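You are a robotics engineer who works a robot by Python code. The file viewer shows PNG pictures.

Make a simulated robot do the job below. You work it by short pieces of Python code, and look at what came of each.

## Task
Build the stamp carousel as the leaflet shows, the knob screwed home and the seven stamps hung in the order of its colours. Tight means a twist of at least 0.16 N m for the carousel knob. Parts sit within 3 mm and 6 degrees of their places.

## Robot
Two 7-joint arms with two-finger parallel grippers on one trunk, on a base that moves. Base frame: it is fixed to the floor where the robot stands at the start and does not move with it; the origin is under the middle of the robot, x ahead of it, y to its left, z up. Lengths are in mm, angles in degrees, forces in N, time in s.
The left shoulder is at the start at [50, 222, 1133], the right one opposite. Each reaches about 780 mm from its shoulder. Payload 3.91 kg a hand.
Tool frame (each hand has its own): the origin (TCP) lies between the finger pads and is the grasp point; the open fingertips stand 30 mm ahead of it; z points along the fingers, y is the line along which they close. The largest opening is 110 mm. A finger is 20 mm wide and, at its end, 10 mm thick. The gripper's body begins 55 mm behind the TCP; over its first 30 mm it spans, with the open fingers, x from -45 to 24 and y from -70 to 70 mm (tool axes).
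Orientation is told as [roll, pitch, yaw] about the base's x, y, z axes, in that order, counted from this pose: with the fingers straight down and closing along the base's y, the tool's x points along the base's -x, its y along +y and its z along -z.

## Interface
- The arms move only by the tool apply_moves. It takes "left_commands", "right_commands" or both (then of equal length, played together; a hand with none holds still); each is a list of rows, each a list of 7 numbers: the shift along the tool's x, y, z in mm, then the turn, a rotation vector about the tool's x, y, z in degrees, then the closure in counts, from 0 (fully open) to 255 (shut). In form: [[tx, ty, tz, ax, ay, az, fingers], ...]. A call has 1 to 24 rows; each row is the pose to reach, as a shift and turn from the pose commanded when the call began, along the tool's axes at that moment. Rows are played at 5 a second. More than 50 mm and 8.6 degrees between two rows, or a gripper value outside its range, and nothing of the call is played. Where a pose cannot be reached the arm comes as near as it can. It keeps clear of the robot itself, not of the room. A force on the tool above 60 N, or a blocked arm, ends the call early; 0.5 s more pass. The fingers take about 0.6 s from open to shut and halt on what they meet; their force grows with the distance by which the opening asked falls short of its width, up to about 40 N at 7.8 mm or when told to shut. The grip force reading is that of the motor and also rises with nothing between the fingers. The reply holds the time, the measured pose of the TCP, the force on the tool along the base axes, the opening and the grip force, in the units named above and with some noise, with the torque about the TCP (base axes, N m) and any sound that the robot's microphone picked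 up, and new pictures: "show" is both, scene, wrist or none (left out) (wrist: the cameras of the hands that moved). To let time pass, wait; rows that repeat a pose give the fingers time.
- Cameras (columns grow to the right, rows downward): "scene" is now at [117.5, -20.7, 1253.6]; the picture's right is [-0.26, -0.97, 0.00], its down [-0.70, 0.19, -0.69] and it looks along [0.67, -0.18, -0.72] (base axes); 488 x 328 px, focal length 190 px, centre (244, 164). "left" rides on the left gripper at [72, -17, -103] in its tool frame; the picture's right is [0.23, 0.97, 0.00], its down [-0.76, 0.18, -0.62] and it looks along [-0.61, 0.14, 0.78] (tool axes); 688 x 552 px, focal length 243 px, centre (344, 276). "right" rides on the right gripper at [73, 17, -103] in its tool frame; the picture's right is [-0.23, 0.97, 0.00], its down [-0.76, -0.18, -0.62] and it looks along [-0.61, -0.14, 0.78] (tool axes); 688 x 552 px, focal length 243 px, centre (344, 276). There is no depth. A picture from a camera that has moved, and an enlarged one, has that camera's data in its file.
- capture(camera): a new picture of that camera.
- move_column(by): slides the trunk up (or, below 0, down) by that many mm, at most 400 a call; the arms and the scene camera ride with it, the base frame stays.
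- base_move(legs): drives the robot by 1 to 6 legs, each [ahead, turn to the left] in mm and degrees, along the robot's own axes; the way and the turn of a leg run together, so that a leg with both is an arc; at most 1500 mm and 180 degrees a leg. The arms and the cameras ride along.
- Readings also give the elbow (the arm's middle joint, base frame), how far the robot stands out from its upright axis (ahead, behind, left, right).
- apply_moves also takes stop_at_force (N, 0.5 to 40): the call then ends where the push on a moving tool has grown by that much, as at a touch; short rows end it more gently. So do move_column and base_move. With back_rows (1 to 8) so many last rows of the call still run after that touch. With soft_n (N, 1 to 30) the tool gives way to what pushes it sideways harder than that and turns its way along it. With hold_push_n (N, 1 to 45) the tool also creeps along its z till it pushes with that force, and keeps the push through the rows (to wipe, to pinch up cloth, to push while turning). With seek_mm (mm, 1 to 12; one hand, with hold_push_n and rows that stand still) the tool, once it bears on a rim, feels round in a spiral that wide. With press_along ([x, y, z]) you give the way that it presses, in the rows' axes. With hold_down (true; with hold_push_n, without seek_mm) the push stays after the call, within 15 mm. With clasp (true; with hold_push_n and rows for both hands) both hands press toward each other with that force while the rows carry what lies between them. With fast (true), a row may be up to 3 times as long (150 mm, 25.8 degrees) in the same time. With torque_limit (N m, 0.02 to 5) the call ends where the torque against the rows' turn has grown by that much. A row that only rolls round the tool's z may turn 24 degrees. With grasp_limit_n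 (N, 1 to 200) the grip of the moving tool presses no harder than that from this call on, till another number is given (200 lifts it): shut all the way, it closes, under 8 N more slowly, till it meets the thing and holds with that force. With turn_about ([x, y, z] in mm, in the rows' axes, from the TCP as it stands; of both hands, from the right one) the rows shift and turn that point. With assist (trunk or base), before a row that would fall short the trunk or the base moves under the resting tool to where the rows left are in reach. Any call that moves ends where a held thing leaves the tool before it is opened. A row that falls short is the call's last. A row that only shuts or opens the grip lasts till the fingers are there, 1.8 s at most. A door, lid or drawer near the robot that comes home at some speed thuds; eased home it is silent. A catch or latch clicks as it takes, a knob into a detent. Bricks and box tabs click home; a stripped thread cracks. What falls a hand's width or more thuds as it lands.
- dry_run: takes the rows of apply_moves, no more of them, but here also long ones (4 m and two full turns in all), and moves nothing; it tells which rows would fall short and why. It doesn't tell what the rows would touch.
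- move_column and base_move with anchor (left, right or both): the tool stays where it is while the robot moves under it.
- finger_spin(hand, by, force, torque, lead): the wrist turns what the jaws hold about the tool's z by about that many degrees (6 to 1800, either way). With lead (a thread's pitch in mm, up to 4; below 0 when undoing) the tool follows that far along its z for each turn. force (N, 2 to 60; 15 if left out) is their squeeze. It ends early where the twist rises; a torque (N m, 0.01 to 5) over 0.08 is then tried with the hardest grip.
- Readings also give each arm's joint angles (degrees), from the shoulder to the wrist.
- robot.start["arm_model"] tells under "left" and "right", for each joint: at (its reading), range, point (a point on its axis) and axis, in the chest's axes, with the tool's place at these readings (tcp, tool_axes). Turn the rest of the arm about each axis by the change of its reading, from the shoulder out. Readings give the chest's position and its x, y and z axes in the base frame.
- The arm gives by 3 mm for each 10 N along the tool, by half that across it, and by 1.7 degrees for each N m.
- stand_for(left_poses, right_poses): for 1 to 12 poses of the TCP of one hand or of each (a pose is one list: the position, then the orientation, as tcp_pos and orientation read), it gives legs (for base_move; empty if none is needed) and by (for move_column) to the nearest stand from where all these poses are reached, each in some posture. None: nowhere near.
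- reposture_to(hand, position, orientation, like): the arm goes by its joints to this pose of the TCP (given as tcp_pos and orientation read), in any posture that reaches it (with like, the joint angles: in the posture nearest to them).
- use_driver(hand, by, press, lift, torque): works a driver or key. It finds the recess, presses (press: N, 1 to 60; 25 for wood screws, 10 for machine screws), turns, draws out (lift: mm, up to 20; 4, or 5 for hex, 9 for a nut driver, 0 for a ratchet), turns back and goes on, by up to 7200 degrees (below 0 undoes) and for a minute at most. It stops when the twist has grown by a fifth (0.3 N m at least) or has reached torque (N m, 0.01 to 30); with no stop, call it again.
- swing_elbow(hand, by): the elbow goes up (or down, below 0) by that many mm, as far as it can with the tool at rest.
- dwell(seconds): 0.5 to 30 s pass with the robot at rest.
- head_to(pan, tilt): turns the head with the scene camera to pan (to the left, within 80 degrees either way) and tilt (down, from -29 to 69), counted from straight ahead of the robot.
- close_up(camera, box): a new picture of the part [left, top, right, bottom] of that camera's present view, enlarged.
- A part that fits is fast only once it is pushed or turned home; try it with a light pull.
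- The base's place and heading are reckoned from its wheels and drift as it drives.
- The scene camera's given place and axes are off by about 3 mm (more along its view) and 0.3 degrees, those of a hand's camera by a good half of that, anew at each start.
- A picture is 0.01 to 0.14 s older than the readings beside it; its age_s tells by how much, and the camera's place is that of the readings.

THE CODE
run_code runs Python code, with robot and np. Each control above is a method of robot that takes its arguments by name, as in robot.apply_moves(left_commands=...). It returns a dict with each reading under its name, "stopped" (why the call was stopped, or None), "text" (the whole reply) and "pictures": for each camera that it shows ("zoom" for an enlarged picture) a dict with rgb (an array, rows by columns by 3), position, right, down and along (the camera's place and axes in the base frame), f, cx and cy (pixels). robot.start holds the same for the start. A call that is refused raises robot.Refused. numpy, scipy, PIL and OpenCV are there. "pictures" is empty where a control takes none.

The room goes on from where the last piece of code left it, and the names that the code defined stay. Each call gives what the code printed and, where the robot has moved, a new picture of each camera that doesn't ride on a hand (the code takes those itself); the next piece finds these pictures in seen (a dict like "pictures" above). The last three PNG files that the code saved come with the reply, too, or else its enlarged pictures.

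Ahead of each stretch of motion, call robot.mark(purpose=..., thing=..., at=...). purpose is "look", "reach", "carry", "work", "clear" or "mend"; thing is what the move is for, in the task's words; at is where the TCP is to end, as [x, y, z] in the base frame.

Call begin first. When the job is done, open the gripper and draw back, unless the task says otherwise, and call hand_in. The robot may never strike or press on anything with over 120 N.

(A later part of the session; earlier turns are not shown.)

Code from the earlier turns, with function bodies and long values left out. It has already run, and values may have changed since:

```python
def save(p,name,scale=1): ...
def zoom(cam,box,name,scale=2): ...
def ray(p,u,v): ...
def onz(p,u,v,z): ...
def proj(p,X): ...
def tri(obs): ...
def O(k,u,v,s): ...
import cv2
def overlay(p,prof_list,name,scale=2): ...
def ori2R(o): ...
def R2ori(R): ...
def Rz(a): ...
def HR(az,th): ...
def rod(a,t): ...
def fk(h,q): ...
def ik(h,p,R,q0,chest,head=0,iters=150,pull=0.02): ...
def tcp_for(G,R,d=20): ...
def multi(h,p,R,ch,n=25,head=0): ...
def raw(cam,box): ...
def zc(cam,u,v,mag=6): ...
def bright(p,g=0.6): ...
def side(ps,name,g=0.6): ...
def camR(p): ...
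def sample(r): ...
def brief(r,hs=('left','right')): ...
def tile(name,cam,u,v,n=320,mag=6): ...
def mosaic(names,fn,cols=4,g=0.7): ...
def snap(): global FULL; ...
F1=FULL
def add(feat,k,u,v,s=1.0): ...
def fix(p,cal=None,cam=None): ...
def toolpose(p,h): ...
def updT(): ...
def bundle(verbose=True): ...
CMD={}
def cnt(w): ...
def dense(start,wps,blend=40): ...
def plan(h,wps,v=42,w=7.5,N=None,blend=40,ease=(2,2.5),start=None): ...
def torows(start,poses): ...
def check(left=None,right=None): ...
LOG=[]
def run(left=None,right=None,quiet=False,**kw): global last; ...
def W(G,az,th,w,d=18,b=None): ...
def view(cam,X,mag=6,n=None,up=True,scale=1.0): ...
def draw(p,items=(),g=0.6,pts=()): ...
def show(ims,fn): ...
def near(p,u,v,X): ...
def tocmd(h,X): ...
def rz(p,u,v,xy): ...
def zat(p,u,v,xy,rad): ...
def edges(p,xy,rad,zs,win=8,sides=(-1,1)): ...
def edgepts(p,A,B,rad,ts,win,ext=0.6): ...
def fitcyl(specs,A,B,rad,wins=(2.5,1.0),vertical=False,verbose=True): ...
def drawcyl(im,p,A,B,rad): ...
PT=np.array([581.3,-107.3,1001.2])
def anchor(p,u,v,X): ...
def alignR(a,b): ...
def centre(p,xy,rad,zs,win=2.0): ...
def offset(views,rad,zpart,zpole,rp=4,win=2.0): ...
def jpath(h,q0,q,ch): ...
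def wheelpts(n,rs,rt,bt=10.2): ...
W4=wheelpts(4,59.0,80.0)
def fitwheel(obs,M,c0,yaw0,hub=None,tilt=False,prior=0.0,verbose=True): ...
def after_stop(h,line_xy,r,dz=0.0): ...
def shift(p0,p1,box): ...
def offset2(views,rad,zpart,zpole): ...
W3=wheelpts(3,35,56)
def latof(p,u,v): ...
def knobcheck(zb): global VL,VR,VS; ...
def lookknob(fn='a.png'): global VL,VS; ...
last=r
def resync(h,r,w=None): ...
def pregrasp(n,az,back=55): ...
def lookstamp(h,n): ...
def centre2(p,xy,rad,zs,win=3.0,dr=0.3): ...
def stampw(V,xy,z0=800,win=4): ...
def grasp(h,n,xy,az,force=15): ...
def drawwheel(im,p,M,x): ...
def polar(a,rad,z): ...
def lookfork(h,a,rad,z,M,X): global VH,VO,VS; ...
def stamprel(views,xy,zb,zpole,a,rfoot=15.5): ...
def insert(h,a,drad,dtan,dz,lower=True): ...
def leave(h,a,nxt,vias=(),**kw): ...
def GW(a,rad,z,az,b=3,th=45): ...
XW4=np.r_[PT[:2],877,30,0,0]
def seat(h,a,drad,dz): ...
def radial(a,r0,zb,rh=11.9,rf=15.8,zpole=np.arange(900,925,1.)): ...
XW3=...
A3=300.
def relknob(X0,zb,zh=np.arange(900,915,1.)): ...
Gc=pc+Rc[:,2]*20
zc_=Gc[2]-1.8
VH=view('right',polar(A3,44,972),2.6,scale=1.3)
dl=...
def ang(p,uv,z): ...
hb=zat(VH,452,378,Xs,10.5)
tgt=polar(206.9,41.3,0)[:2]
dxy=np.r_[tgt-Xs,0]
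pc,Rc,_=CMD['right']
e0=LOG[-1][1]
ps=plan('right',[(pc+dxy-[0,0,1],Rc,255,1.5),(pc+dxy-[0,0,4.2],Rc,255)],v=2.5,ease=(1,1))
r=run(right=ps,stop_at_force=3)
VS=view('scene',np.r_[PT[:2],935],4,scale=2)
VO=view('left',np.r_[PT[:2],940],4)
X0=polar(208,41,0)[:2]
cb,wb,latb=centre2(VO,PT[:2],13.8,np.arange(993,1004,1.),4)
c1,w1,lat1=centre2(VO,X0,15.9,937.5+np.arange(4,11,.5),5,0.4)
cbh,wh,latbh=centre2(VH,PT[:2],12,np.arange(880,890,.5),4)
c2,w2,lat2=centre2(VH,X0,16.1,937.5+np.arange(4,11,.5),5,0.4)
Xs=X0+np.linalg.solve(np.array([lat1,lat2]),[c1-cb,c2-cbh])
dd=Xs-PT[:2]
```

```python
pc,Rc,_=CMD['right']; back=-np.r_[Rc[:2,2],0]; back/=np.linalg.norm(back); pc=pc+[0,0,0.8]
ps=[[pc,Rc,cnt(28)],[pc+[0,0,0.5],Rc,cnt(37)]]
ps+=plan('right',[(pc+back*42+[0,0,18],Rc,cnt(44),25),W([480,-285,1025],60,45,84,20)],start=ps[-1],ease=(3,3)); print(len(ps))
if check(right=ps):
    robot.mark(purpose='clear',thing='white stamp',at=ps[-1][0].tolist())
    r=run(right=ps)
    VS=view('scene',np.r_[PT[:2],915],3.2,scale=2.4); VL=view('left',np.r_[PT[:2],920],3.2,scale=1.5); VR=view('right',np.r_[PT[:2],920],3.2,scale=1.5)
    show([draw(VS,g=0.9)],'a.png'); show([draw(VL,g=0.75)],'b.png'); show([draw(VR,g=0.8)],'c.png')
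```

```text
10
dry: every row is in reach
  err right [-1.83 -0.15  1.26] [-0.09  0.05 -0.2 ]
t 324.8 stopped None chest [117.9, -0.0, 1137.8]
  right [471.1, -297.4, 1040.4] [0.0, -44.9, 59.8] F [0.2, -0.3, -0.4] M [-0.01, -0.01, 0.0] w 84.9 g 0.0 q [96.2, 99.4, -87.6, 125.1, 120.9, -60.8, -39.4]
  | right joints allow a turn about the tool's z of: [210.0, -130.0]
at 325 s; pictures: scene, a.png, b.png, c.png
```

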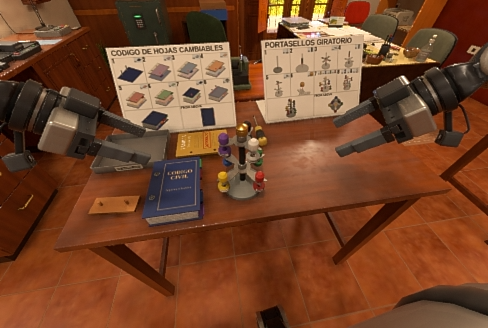

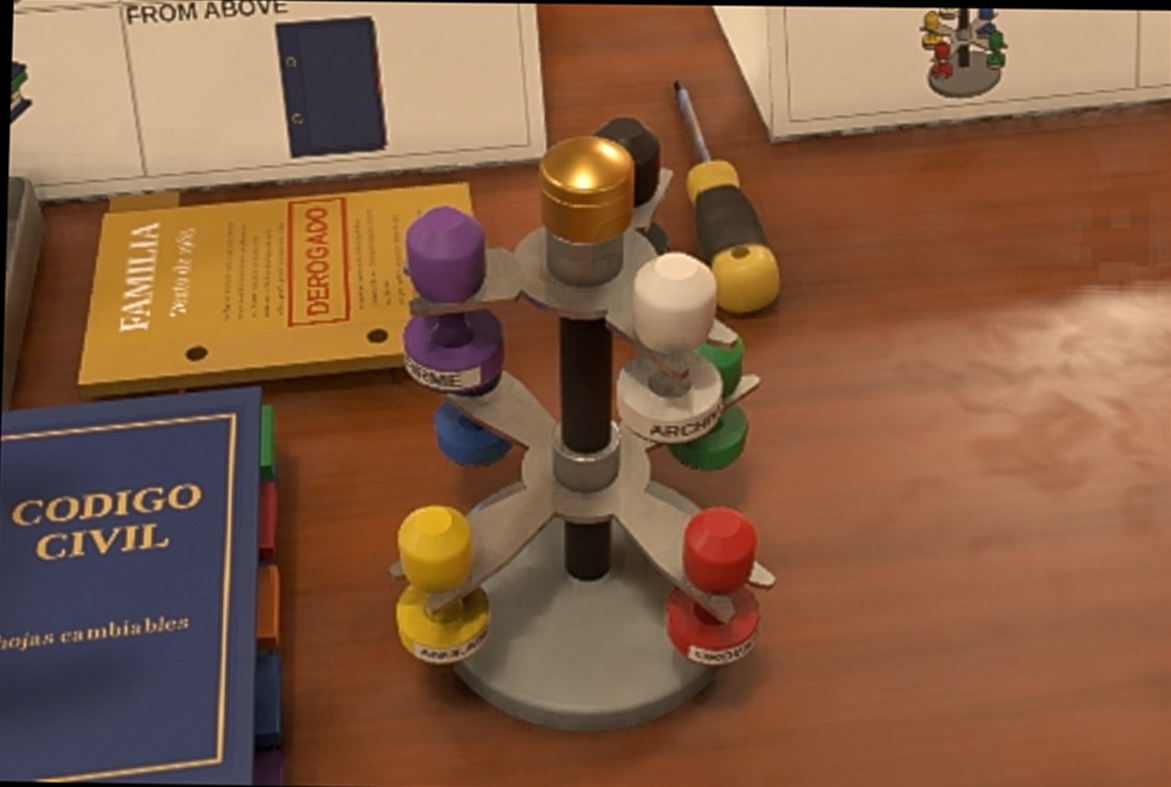

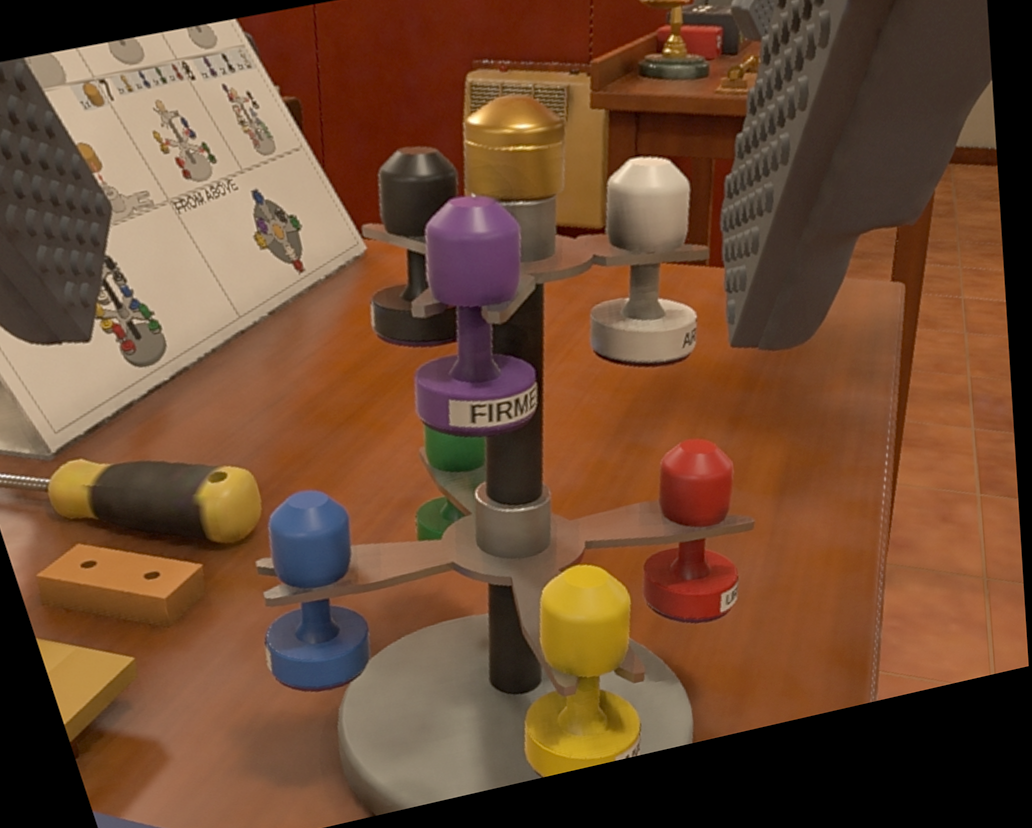

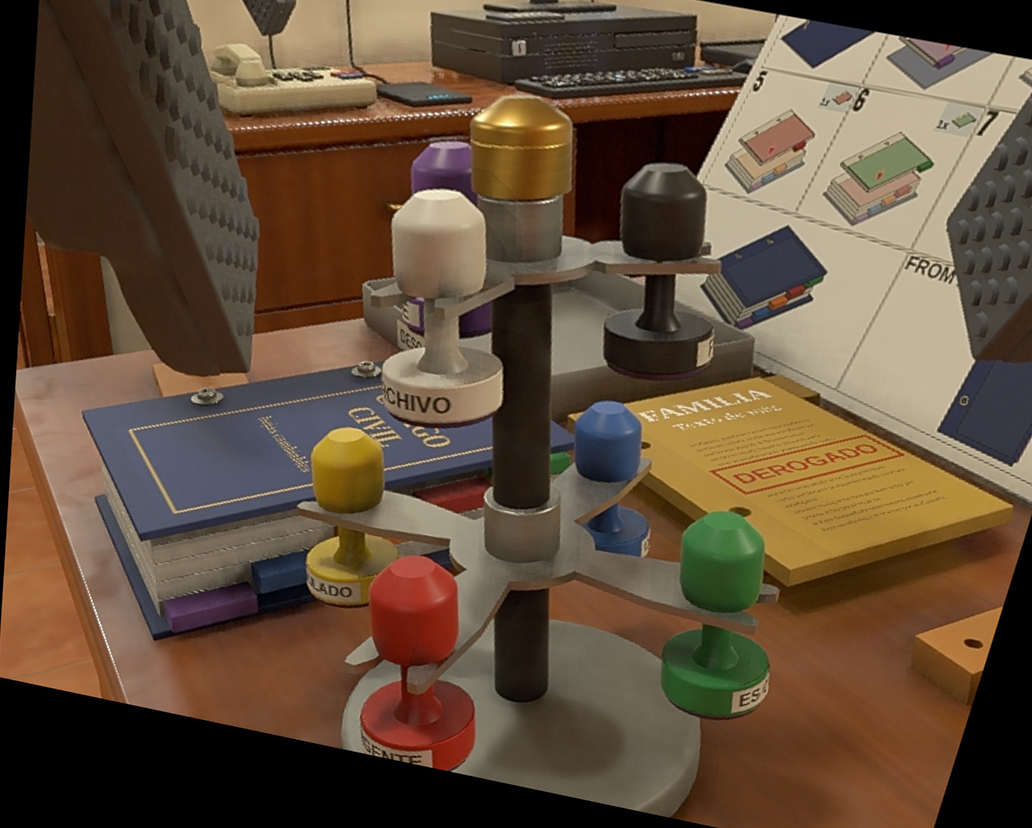

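```python
def anch(p):
    cb,w,lat=centre2(p,PT[:2],13.8,np.arange(992,1004,1.),4); q=dict(p); q['position']=p['position']-np.r_[lat*cb,0]; return q
A={'S':anch(VS),'L':anch(VL),'R':anch(VR)}
nom=dict(yellow=(119,65,877,'SLR'),blue=(29,65,877,'LR'),green=(299,65,877,'R'),red=(209,65,877,'SLR'),purple=(89,41,971,'SL'),black=(329,41,971,'LR'),white=(209,41,971,'SLR'))
for n,(a,rad,z,cs) in nom.items():
    X0=polar(a,rad,0)[:2]; M=[];b=[];ws=[]
    for c in cs:
        c1,w1,lat=centre2(A[c],X0,11.9,z+np.arange(6,17,.5),4,0.3); M.append(lat); b.append(c1); ws.append(round(w1,1))
    e=np.array([np.cos(np.radians(a)),np.sin(np.radians(a))]); t=np.array([-e[1],e[0]])
    if len(cs)==1: M.append(t); b.append(0)
    d=np.linalg.lstsq(np.array(M),np.array(b),rcond=None)[0]; print(n,'radial',round(rad+d@e,1),'tangential',round(d@t,1),'resid',np.round(np.array(M)@d-b,1),ws)
Vk=view('left',PT-[0,0,14],6,scale=1.3); Vk2=view('right',PT-[0,0,14],6,scale=1.3)
show([draw(Vk,g=0.8),draw(Vk2,g=0.8)],'a.png')
a=cv2.resize(np.asarray(F1['scene']['rgb']),None,fx=1.6,fy=1.6); b=cv2.resize(np.asarray(FULL['scene']['rgb']),None,fx=1.6,fy=1.6); show([a,b],'b.png')
```

```text
yellow radial 67.4 tangential -1.6 resid [ 0.1 -0.2 -0.2] [np.float64(11.7), np.float64(12.1), np.float64(11.7)]
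blue radial 64.4 tangential -0.5 resid [0. 0.] [np.float64(12.0), np.float64(11.8)]
green radial 65.5 tangential 0.0 resid [0. 0.] [np.float64(11.8)]
red radial 62.8 tangential 0.3 resid [ 0.3 -0.6 -0.6] [np.float64(11.6), np.float64(11.6), np.float64(11.6)]
purple radial 43.9 tangential -0.7 resid [0. 0.] [np.float64(11.7), np.float64(12.2)]
black radial 39.8 tangential -0.1 resid [ 0. -0.] [np.float64(11.8), np.float64(11.9)]
white radial 40.1 tangential -3.0 resid [ 0.2 -0.4 -0.4] [np.float64(12.0), np.float64(12.2), np.float64(11.9)]
at 325 s; pictures: a.png, b.png
```

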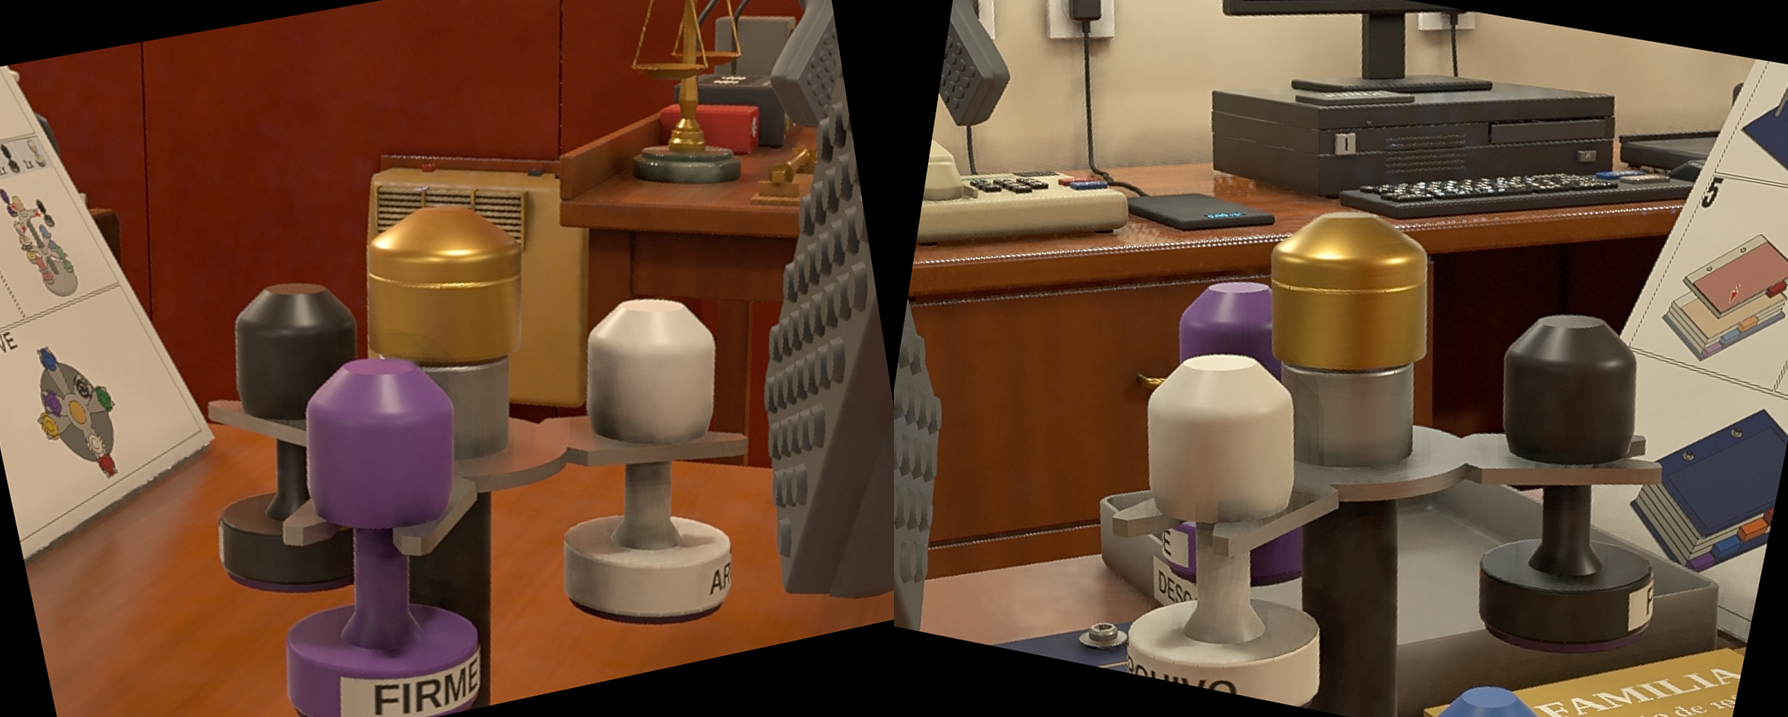

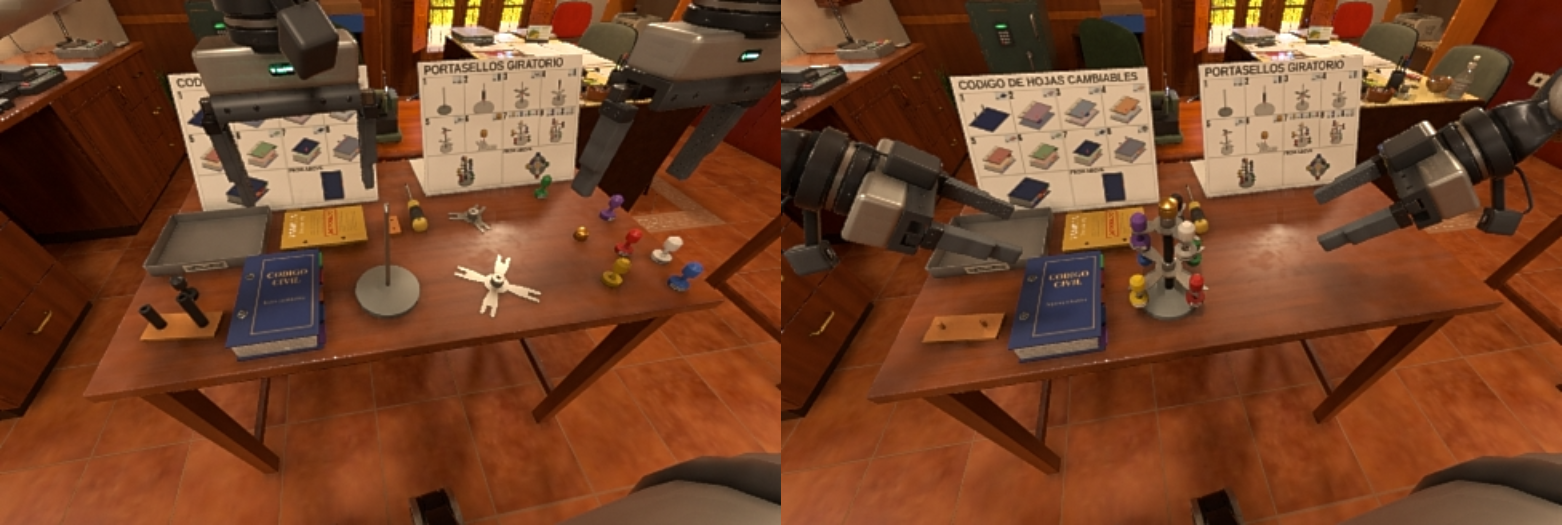

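```python
def pair(cam,a,rad,z,g=0.8):
    Xm=polar(a,rad/2,z+8); p=view(cam,Xm,6,scale=(2.4 if cam=='scene' else 1.4))
    if cam!='scene' and rad>50: p=view(cam,Xm,5,scale=1.4)
    ch,wh,lath=centre2(p,PT[:2],12,z+np.arange(3,14,.5),4,0.3); q=dict(p); q['position']=p['position']-np.r_[lath*ch,0]
    X0=polar(a,rad,0)[:2]; c1,w1,lat=centre2(q,X0,11.9,z+np.arange(6,17,.5),4.5,0.3); c2,w2,_=centre2(q,X0,15.9,z-34+np.arange(4,11,.5),4.5,0.4)
    print('  ',cam,'hub',round(ch,2),round(wh,2),'head',round(c1,2),round(w1,2),'foot',round(c2,2),round(w2,2),'lat',lat)
    return q,lat,c1,draw(q,[(X0,[(11.9,z+4),(11.9,z+18)]),(PT[:2],[(12,z),(12,z+17)])],g=g)
IM={}
for n,cams in dict(yellow=('scene','left','right'),purple=('scene','left'),white=('scene','left','right'),black=('left','right'),red=('scene','left','right'),blue=('left','right'),green=('right',)).items():
    a,rad,z,_=nom[n]; print(n); M=[];b=[]
    for c in cams:
        q,lat,c1,im=pair(c,a,rad,z); IM[n,c]=(q,im); M.append(lat); b.append(c1)
    e=np.array([np.cos(np.radians(a)),np.sin(np.radians(a))]); t=np.array([-e[1],e[0]])
    if len(cams)==1: M.append(t); b.append(0)
    d=np.linalg.lstsq(np.array(M),np.array(b),rcond=None)[0]; print('  => radial',round(rad+d@e,1),'tangential',round(d@t,1),'resid',np.round(np.array(M)@d-b,1))
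show([IM['purple','scene'][1]],'a.png'); show([IM['yellow','right'][1]],'b.png'); show([IM['yellow','scene'][1]],'c.png')
```

```text
yellow
   scene hub 0.2 11.86 head -2.0 11.82 foot -2.08 15.74 lat [-0.09 -1.  ]
   left hub -0.92 11.92 head -0.28 12.08 foot -0.32 16.08 lat [-0.99 -0.13]
   right hub 1.94 11.9 head -1.08 11.72 foot -1.32 15.58 lat [ 0.91 -0.41]
  => radial 66.9 tangential -0.9 resid [-0.1  0.1  0.1]
purple
   scene hub -0.22 11.9 head -1.82 11.8 foot -1.74 15.74 lat [-0.13 -0.99]
   left hub -0.32 11.8 head -1.92 12.14 foot -1.7 16.3 lat [-0.97 -0.22]
  => radial 42.7 tangential -1.6 resid [0. 0.]
white
   scene hub -0.18 11.92 head -1.9 12.0 foot -1.92 16.0 lat [-0.33 -0.95]
   left hub -0.28 11.76 head 0.16 12.08 foot 0.12 16.06 lat [-1.   -0.09]
   right hub 1.2 11.98 head -1.32 11.82 foot -1.26 15.9 lat [ 0.87 -0.49]
  => radial 40.3 tangential -2.0 resid [ 0. -0. -0.]
black
   left hub -0.32 11.8 head 0.8 12.12 foot 1.4 16.08 lat [-0.96 -0.28]
   right hub 1.22 11.94 head -0.64 11.94 foot -0.58 15.78 lat [ 0.77 -0.64]
  => radial 40.3 tangential -0.4 resid [ 0. -0.]
red
   scene hub 0.22 11.88 head -1.02 11.7 foot -0.66 15.52 lat [-0.38 -0.92]
   left hub -0.9 11.92 head -1.46 11.78 foot -1.44 15.64 lat [-1.   -0.03]
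   right hub 1.94 11.88 head 1.68 11.62 foot 1.44 15.96 lat [ 0.89 -0.45]
  => radial 63.4 tangential 0.6 resid [ 0.1 -0.3 -0.3]
blue
   left hub -0.9 11.94 head 0.68 11.92 foot 0.58 15.9 lat [-0.93 -0.38]
   right hub 1.96 11.9 head -0.18 11.88 foot -0.2 16.3 lat [ 0.79 -0.61]
  => radial 64.3 tangential -0.1 resid [0. 0.]
green
   right hub 1.94 11.9 head 0.14 11.84 foot 0.42 15.94 lat [ 0.72 -0.69]
  => radial 65.1 tangential 0.0 resid [0. 0.]
at 325 s; pictures: a.png, b.png, c.png
```

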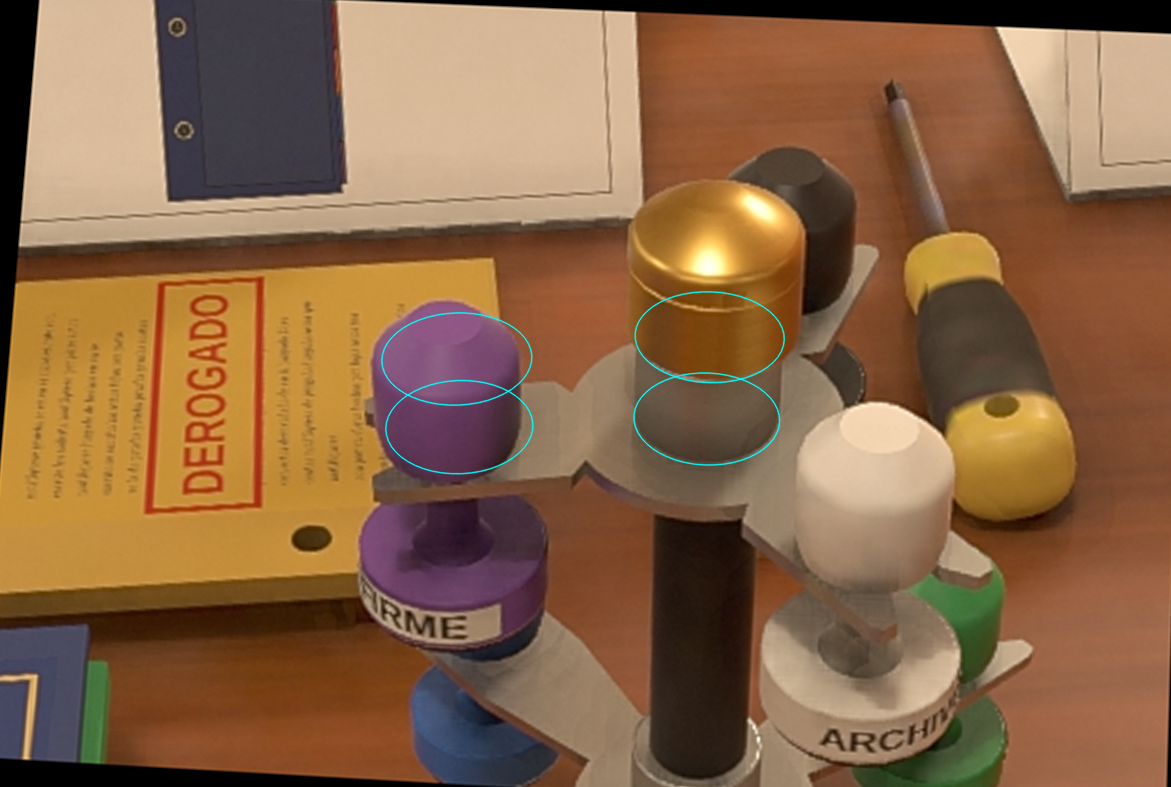

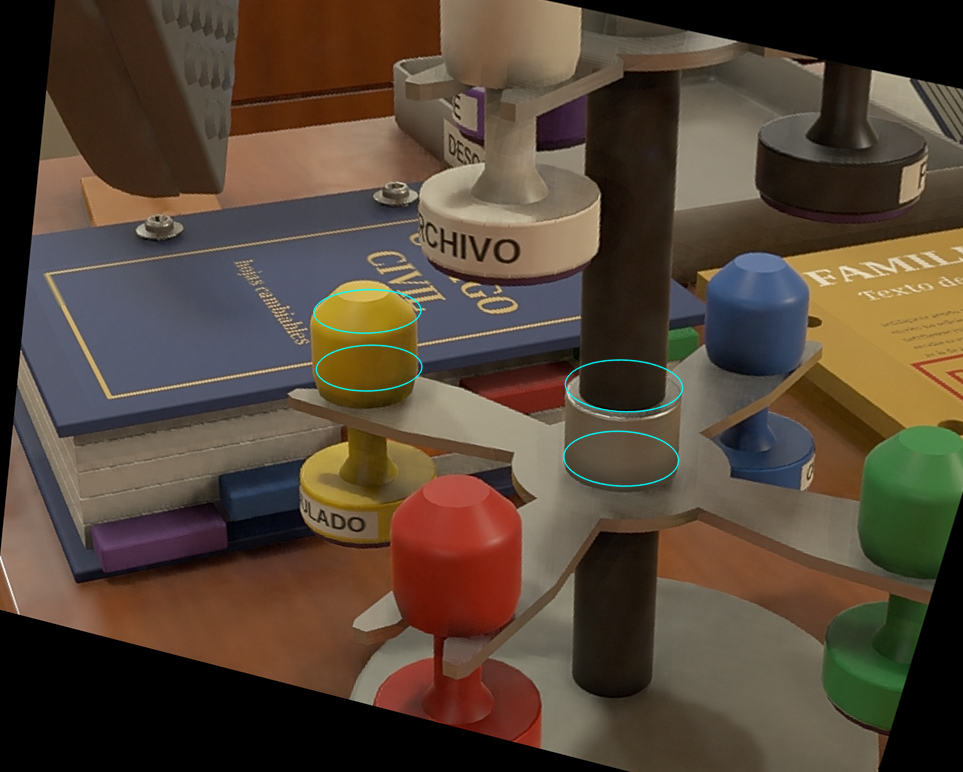

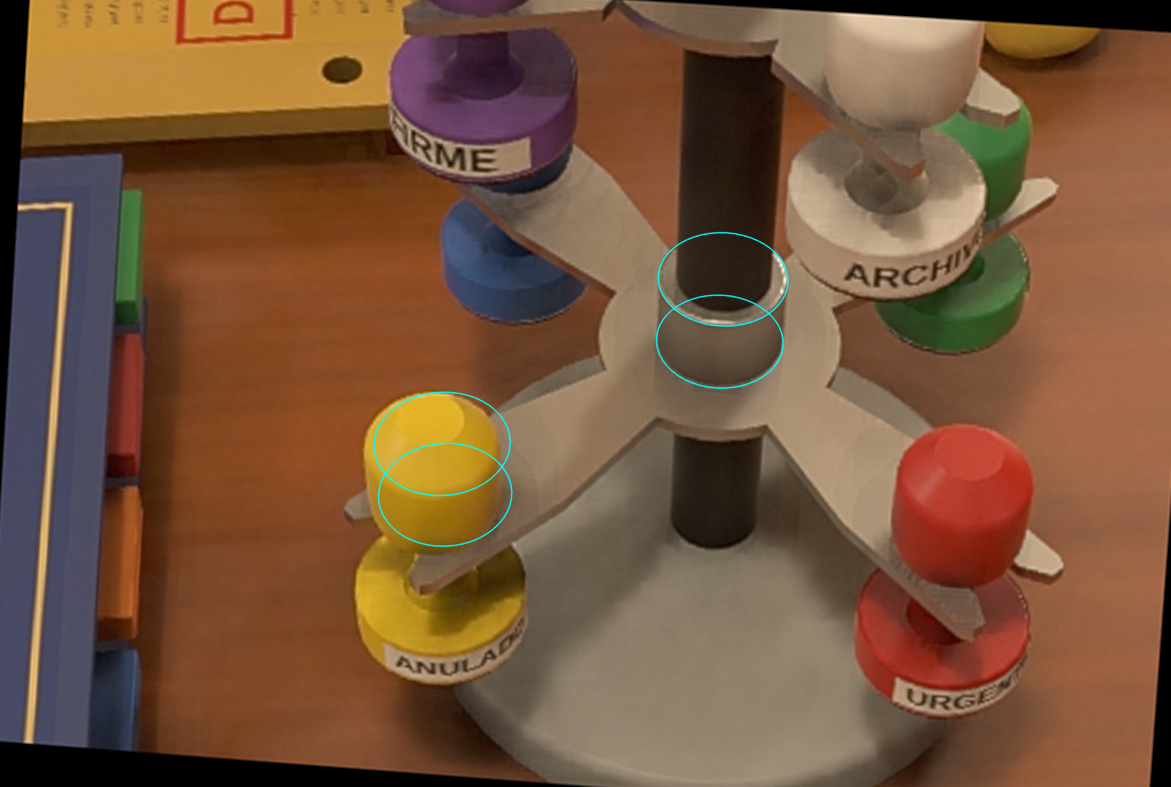

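```python
src=np.array([(676,570),(502,239),(588,216),(980,418),(1016,503),(327,746)],float)
dst=np.array([(0,0),(-10.2,80),(10.2,80),(80,10.2),(80,-10.2),(-80,-10.2)],float)
Hh,_=cv2.findHomography(src,dst,0)
def mp(uv): x=Hh@np.r_[uv,1]; return x[:2]/x[2]
print('resid',[np.round(mp(s)-d,1).tolist() for s,d in zip(src,dst)])
for n,uv in dict(blue=(569,293),green=(938,480),black=(785,434),white=(745,748),btip1=(788,354),btip2=(860,416),base_r=(946,615),base_b=(690,866),base_t=(660,298)).items(): print(n,mp(uv),round(np.linalg.norm(mp(uv)),1))
p=view('left',np.array([845,-570,850.]),6,scale=2); show([draw(p,g=0.7)],'a.png')
```

```text
resid [[-0.0, 0.1], [-0.0, 0.0], [0.0, -0.0], [0.0, 0.0], [-0.0, -0.0], [0.0, -0.1]]
blue [-0.29 64.24] 64.2
green [64.41  0.15] 64.4
black [34.54 20.35] 40.1
white [  0.22 -38.87] 38.9
btip1 [42.36 37.1 ] 56.3
btip2 [52.82 19.02] 56.1
base_r [ 53.7  -27.81] 60.5
base_b [-19.48 -56.52] 59.8
base_t [18.98 57.49] 60.5
at 325 s; pictures: a.png
```

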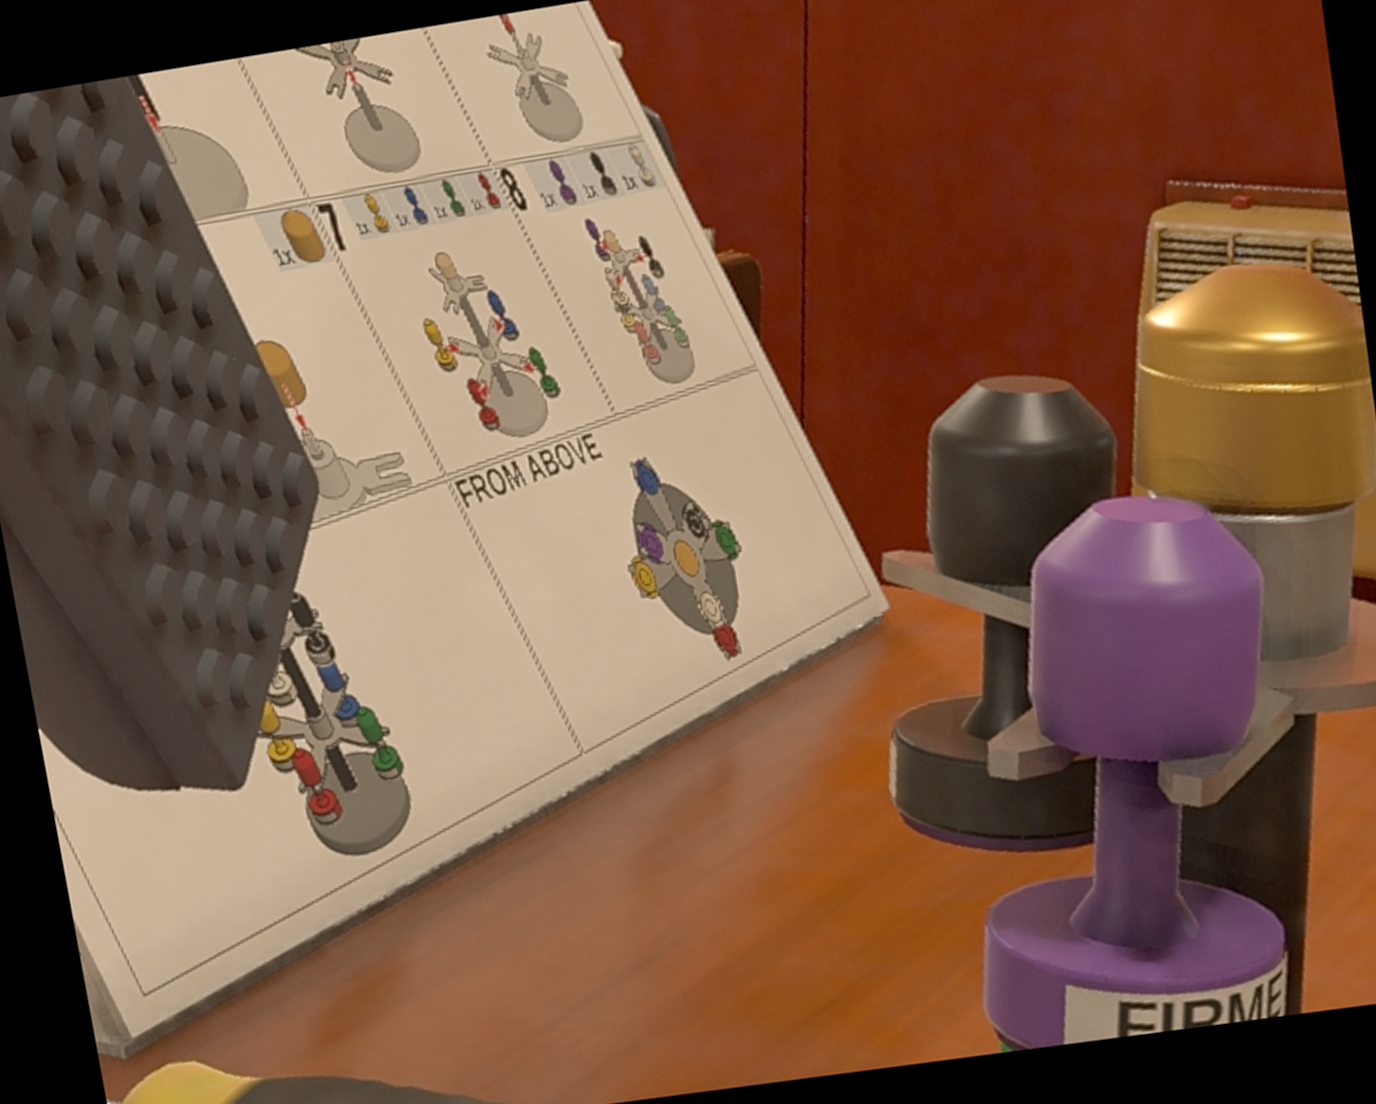

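```python
offL=toolpose(FULL['left'],'left')[0]-CMD['left'][0]; print(offL)
offL=np.array([-1.2,1.5,2.8])
AY=118.4; RY=HR(AY-180,45)
def NW(a,rad,z,w=1,b=None): return W(polar(a,rad,z)-offL,a-180,45,w,20,b=b)
ps=plan('left',[NW(AY,140,893,4,b=30),NW(AY,66.9+26+5,887)],v=36,ease=(2.5,4)); print(len(ps),[(p+R[:,2]*20).round(0).tolist() for p,R,g in ps])
if check(left=ps):
    robot.mark(purpose='mend',thing='yellow stamp',at=tcp_for(polar(AY,90,887),RY,20).tolist())
    r=run(left=ps)
    Xm=polar(AY,75,885)
    VH=view('left',Xm,3); VO=view('right',Xm,6); VS=view('scene',Xm,6,scale=1.6)
    pt,Rt=toolpose(FULL['left'],'left'); lead=[pt+Rt@np.array([-10,y,30]) for y in (-10,0,10)]+[pt+Rt@np.array([10,y,30]) for y in (-10,10)]
    show([draw(VH,g=0.8,pts=lead),draw(VO,g=0.8,pts=lead)],'a.png'); show([draw(VS,g=0.9,pts=lead)],'b.png')
    e=np.array([np.cos(np.radians(AY)),np.sin(np.radians(AY))]); t=np.array([-e[1],e[0]]); dd=lead[1][:2]-PT[:2]; print('edge radial',dd@e,'tang',dd@t,'z',lead[1][2])
```

```text
[-1.61  3.45  4.1 ]
9 [[553.0, 92.0, 1019.0], [548.0, 81.0, 1002.0], [540.0, 65.0, 975.0], [532.0, 47.0, 946.0], [524.0, 30.0, 917.0], [521.0, 11.0, 894.0], [528.0, -7.0, 887.0], [534.0, -19.0, 885.0], [536.0, -23.0, 884.0]]
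dry: every row is in reach
  err left [-1.21 -0.36  3.26] [-0.43  0.17 -0.15]
t 327.1 stopped None chest [118.0, -0.0, 1137.8]
  left [528.0, -10.6, 901.6] [-0.5, -45.3, -61.4] F [1.0, -0.1, -0.1] M [0.0, 0.03, 0.03] w 42.4 g 0.2 q [59.1, 36.8, -77.0, 118.6, 51.7, -52.6, 20.2]
  | left joints allow a turn about the tool's z of: [300.0, -200.0]
edge radial 82.09068584822663 tang 1.5845961005720313 z 888.240123587095
at 328 s; pictures: scene, a.png, b.png
```

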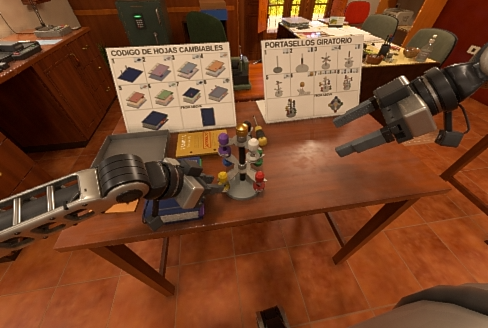

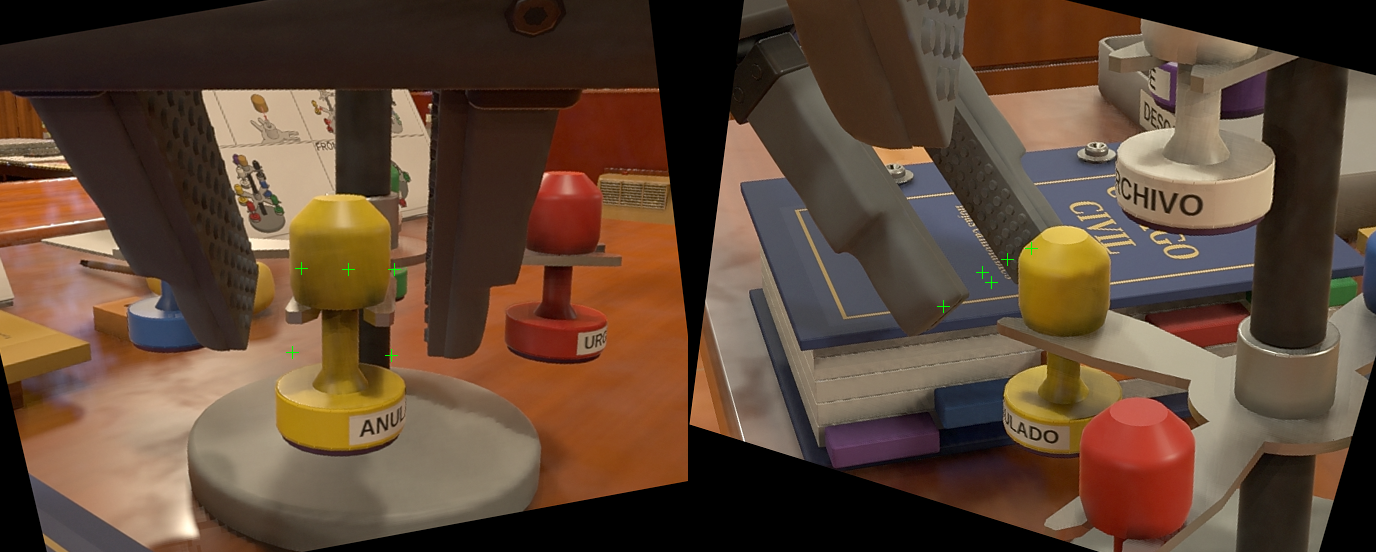

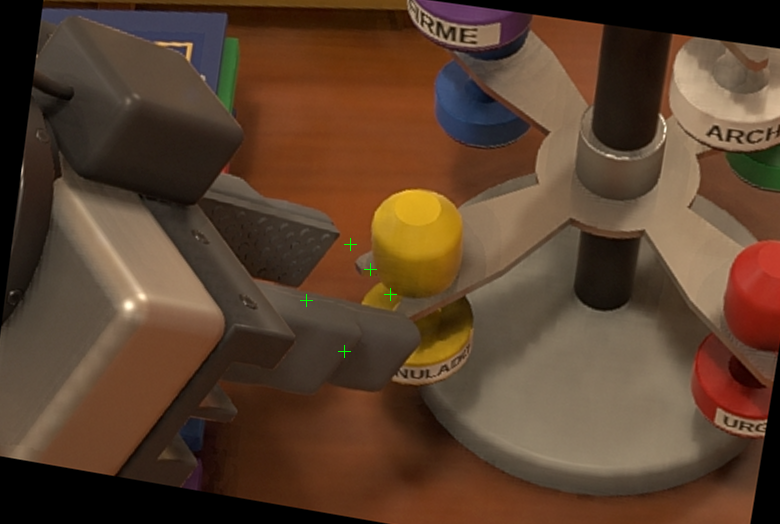

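```python
print(CMD['left'])
r=robot.capture(camera='left')
print(r['text'])
```

```text
[array([529.21, -10.24, 898.34]), array([[-0.34,  0.88,  0.34],
       [ 0.62,  0.48, -0.62],
       [-0.71, -0.  , -0.71]]), np.float64(252.6818181818182)]
taken
at 329 s; pictures: none, as the robot has not moved
```

```python
print(last['text'])
snap()
tp,R=toolpose(FULL['left'],'left'); print(tp,R)
from PIL import Image
Image.fromarray(FULL['left']['rgb']).resize((1376,1104)).save('l.png')
p=view('scene',polar(118.4,66,885),4,scale=2.4)
Image.fromarray(p['rgb']).save('s.png')
```

```text
time: 327.1
left_tcp_pos: [528.0, -10.6, 901.6]
left_orientation: [-0.5, -45.3, -61.4]
left_wrist_force: [1.0, -0.1, -0.1]
left_moment: [0.0, 0.03, 0.03]
left_gripper_width: 42.4
left_grasp_force: 0.2
left_joint angles: [59.1, 36.8, -77.0, 118.6, 51.7, -52.6, 20.2]
left_elbow: [387.9, 382.0, 1013.5]
right_tcp_pos: [471.2, -297.3, 1040.3]
right_orientation: [-0.1, -44.9, 59.8]
right_wrist_force: [-0.1, 0.4, 0.4]
right_moment: [0.01, 0.02, 0.0]
right_gripper_width: 84.9
right_grasp_force: 0.1
right_joint angles: [96.2, 99.4, -87.6, 125.1, 120.9, -60.8, -39.4]
right_elbow: [138.9, -516.2, 1134.7]
left joints allow a turn about the tool's z of: [300.0, -200.0]
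trunk travel left (down, up): [-380.0, 103.0]
robot x, y, heading: [117.5, -0.4, -0.3]
stands out: [450.0, 293.0, 449.0, 578.0]
chest position: [118.0, -0.0, 1137.8]
chest axes: [[1.0, -0.0015, 0.0], [0.0015, 1.0, 0.0], [0.0, 0.0, 1.0]]
head pan, tilt: [-15.0, 46.4]
[527.44  -9.72 902.18] [[-0.33  0.88  0.34]
 [ 0.62  0.47 -0.63]
 [-0.71 -0.   -0.7 ]]
at 329 s; pictures: l.png, s.png
```

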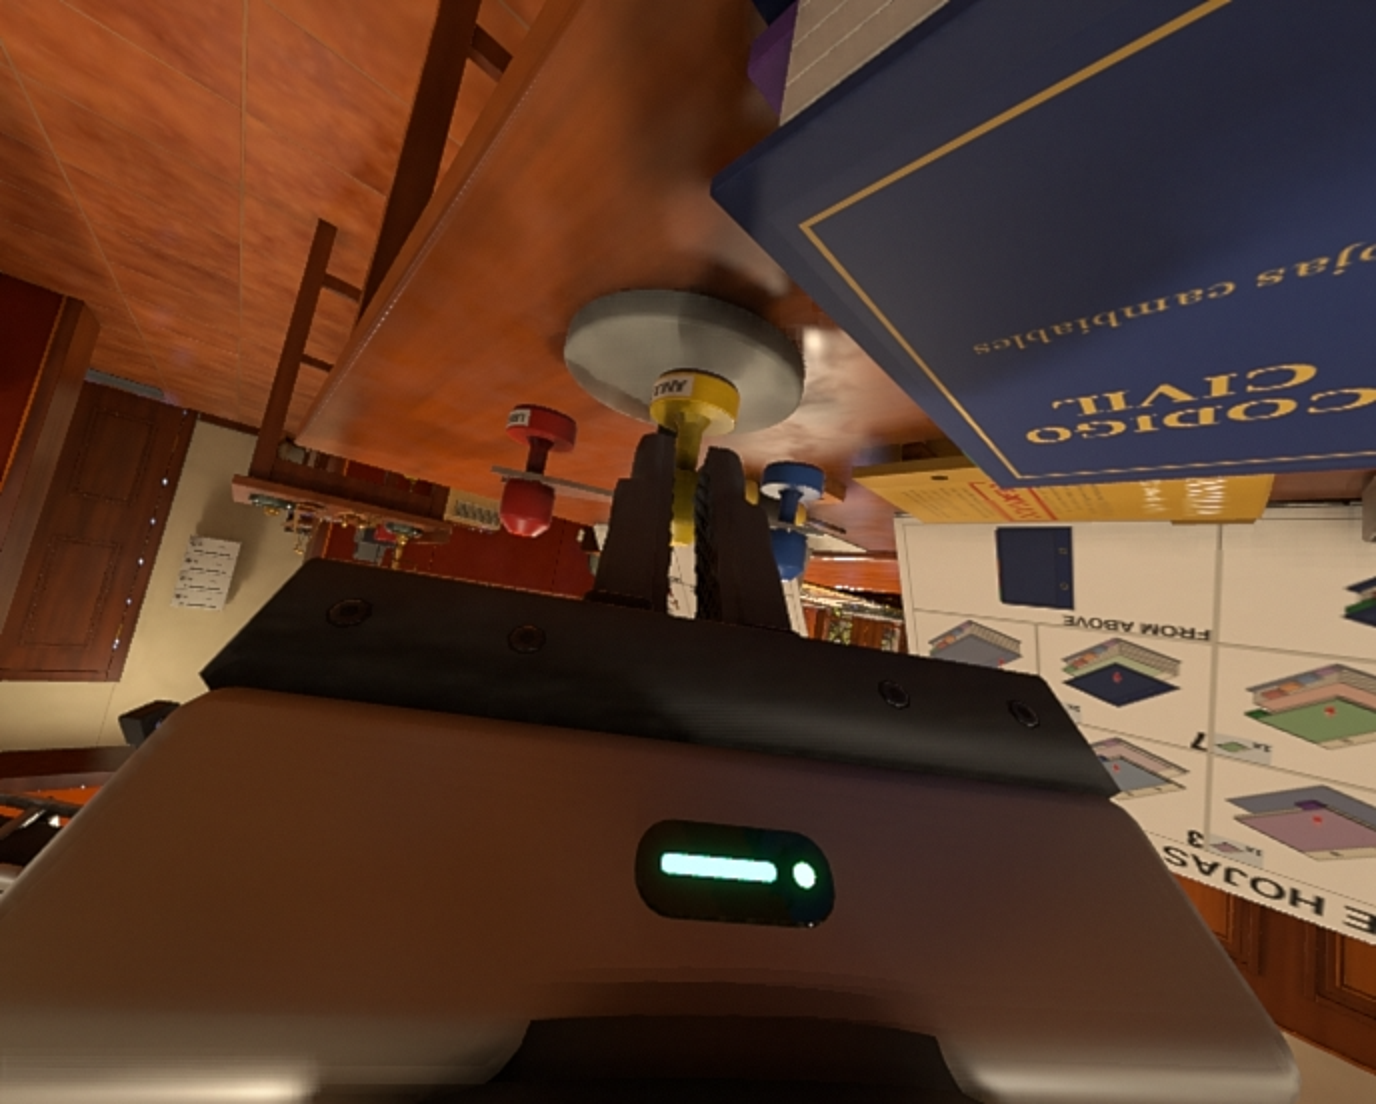

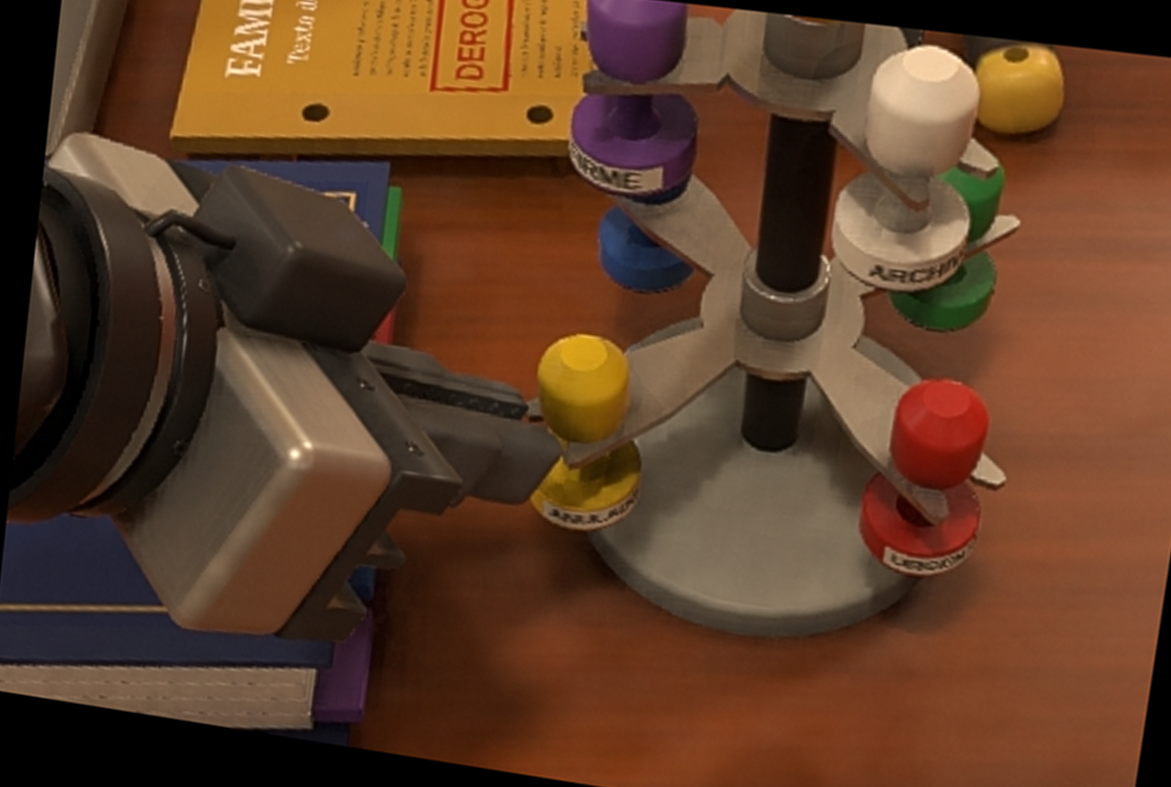

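```python
tp,R=toolpose(FULL['left'],'left')
ims=[]
for cam,mag,sc in (('scene',6,2.0),('right',6,1.3),):
    p=view(cam,polar(118.4,75,885),mag,scale=sc)
    im=p['rgb'].copy()
    for y0,y1 in ((1,11),(-1,-11)):
        pts=[tp+R@np.array(v) for v in ([-10,y0,30],[-10,y1,30],[10,y1,30],[10,y0,30])]
        uv=np.array([proj(p,X) for X in pts]).round().astype(np.int32)
        cv2.polylines(im,[uv],True,(0,255,255),1)
    ims.append(im)
show(ims,'a.png')
p=view('left',polar(118.4,75,885),5,scale=1.4); Image.fromarray(p['rgb']).save('l.png')
```

```text
at 329 s; pictures: a.png, l.png
```

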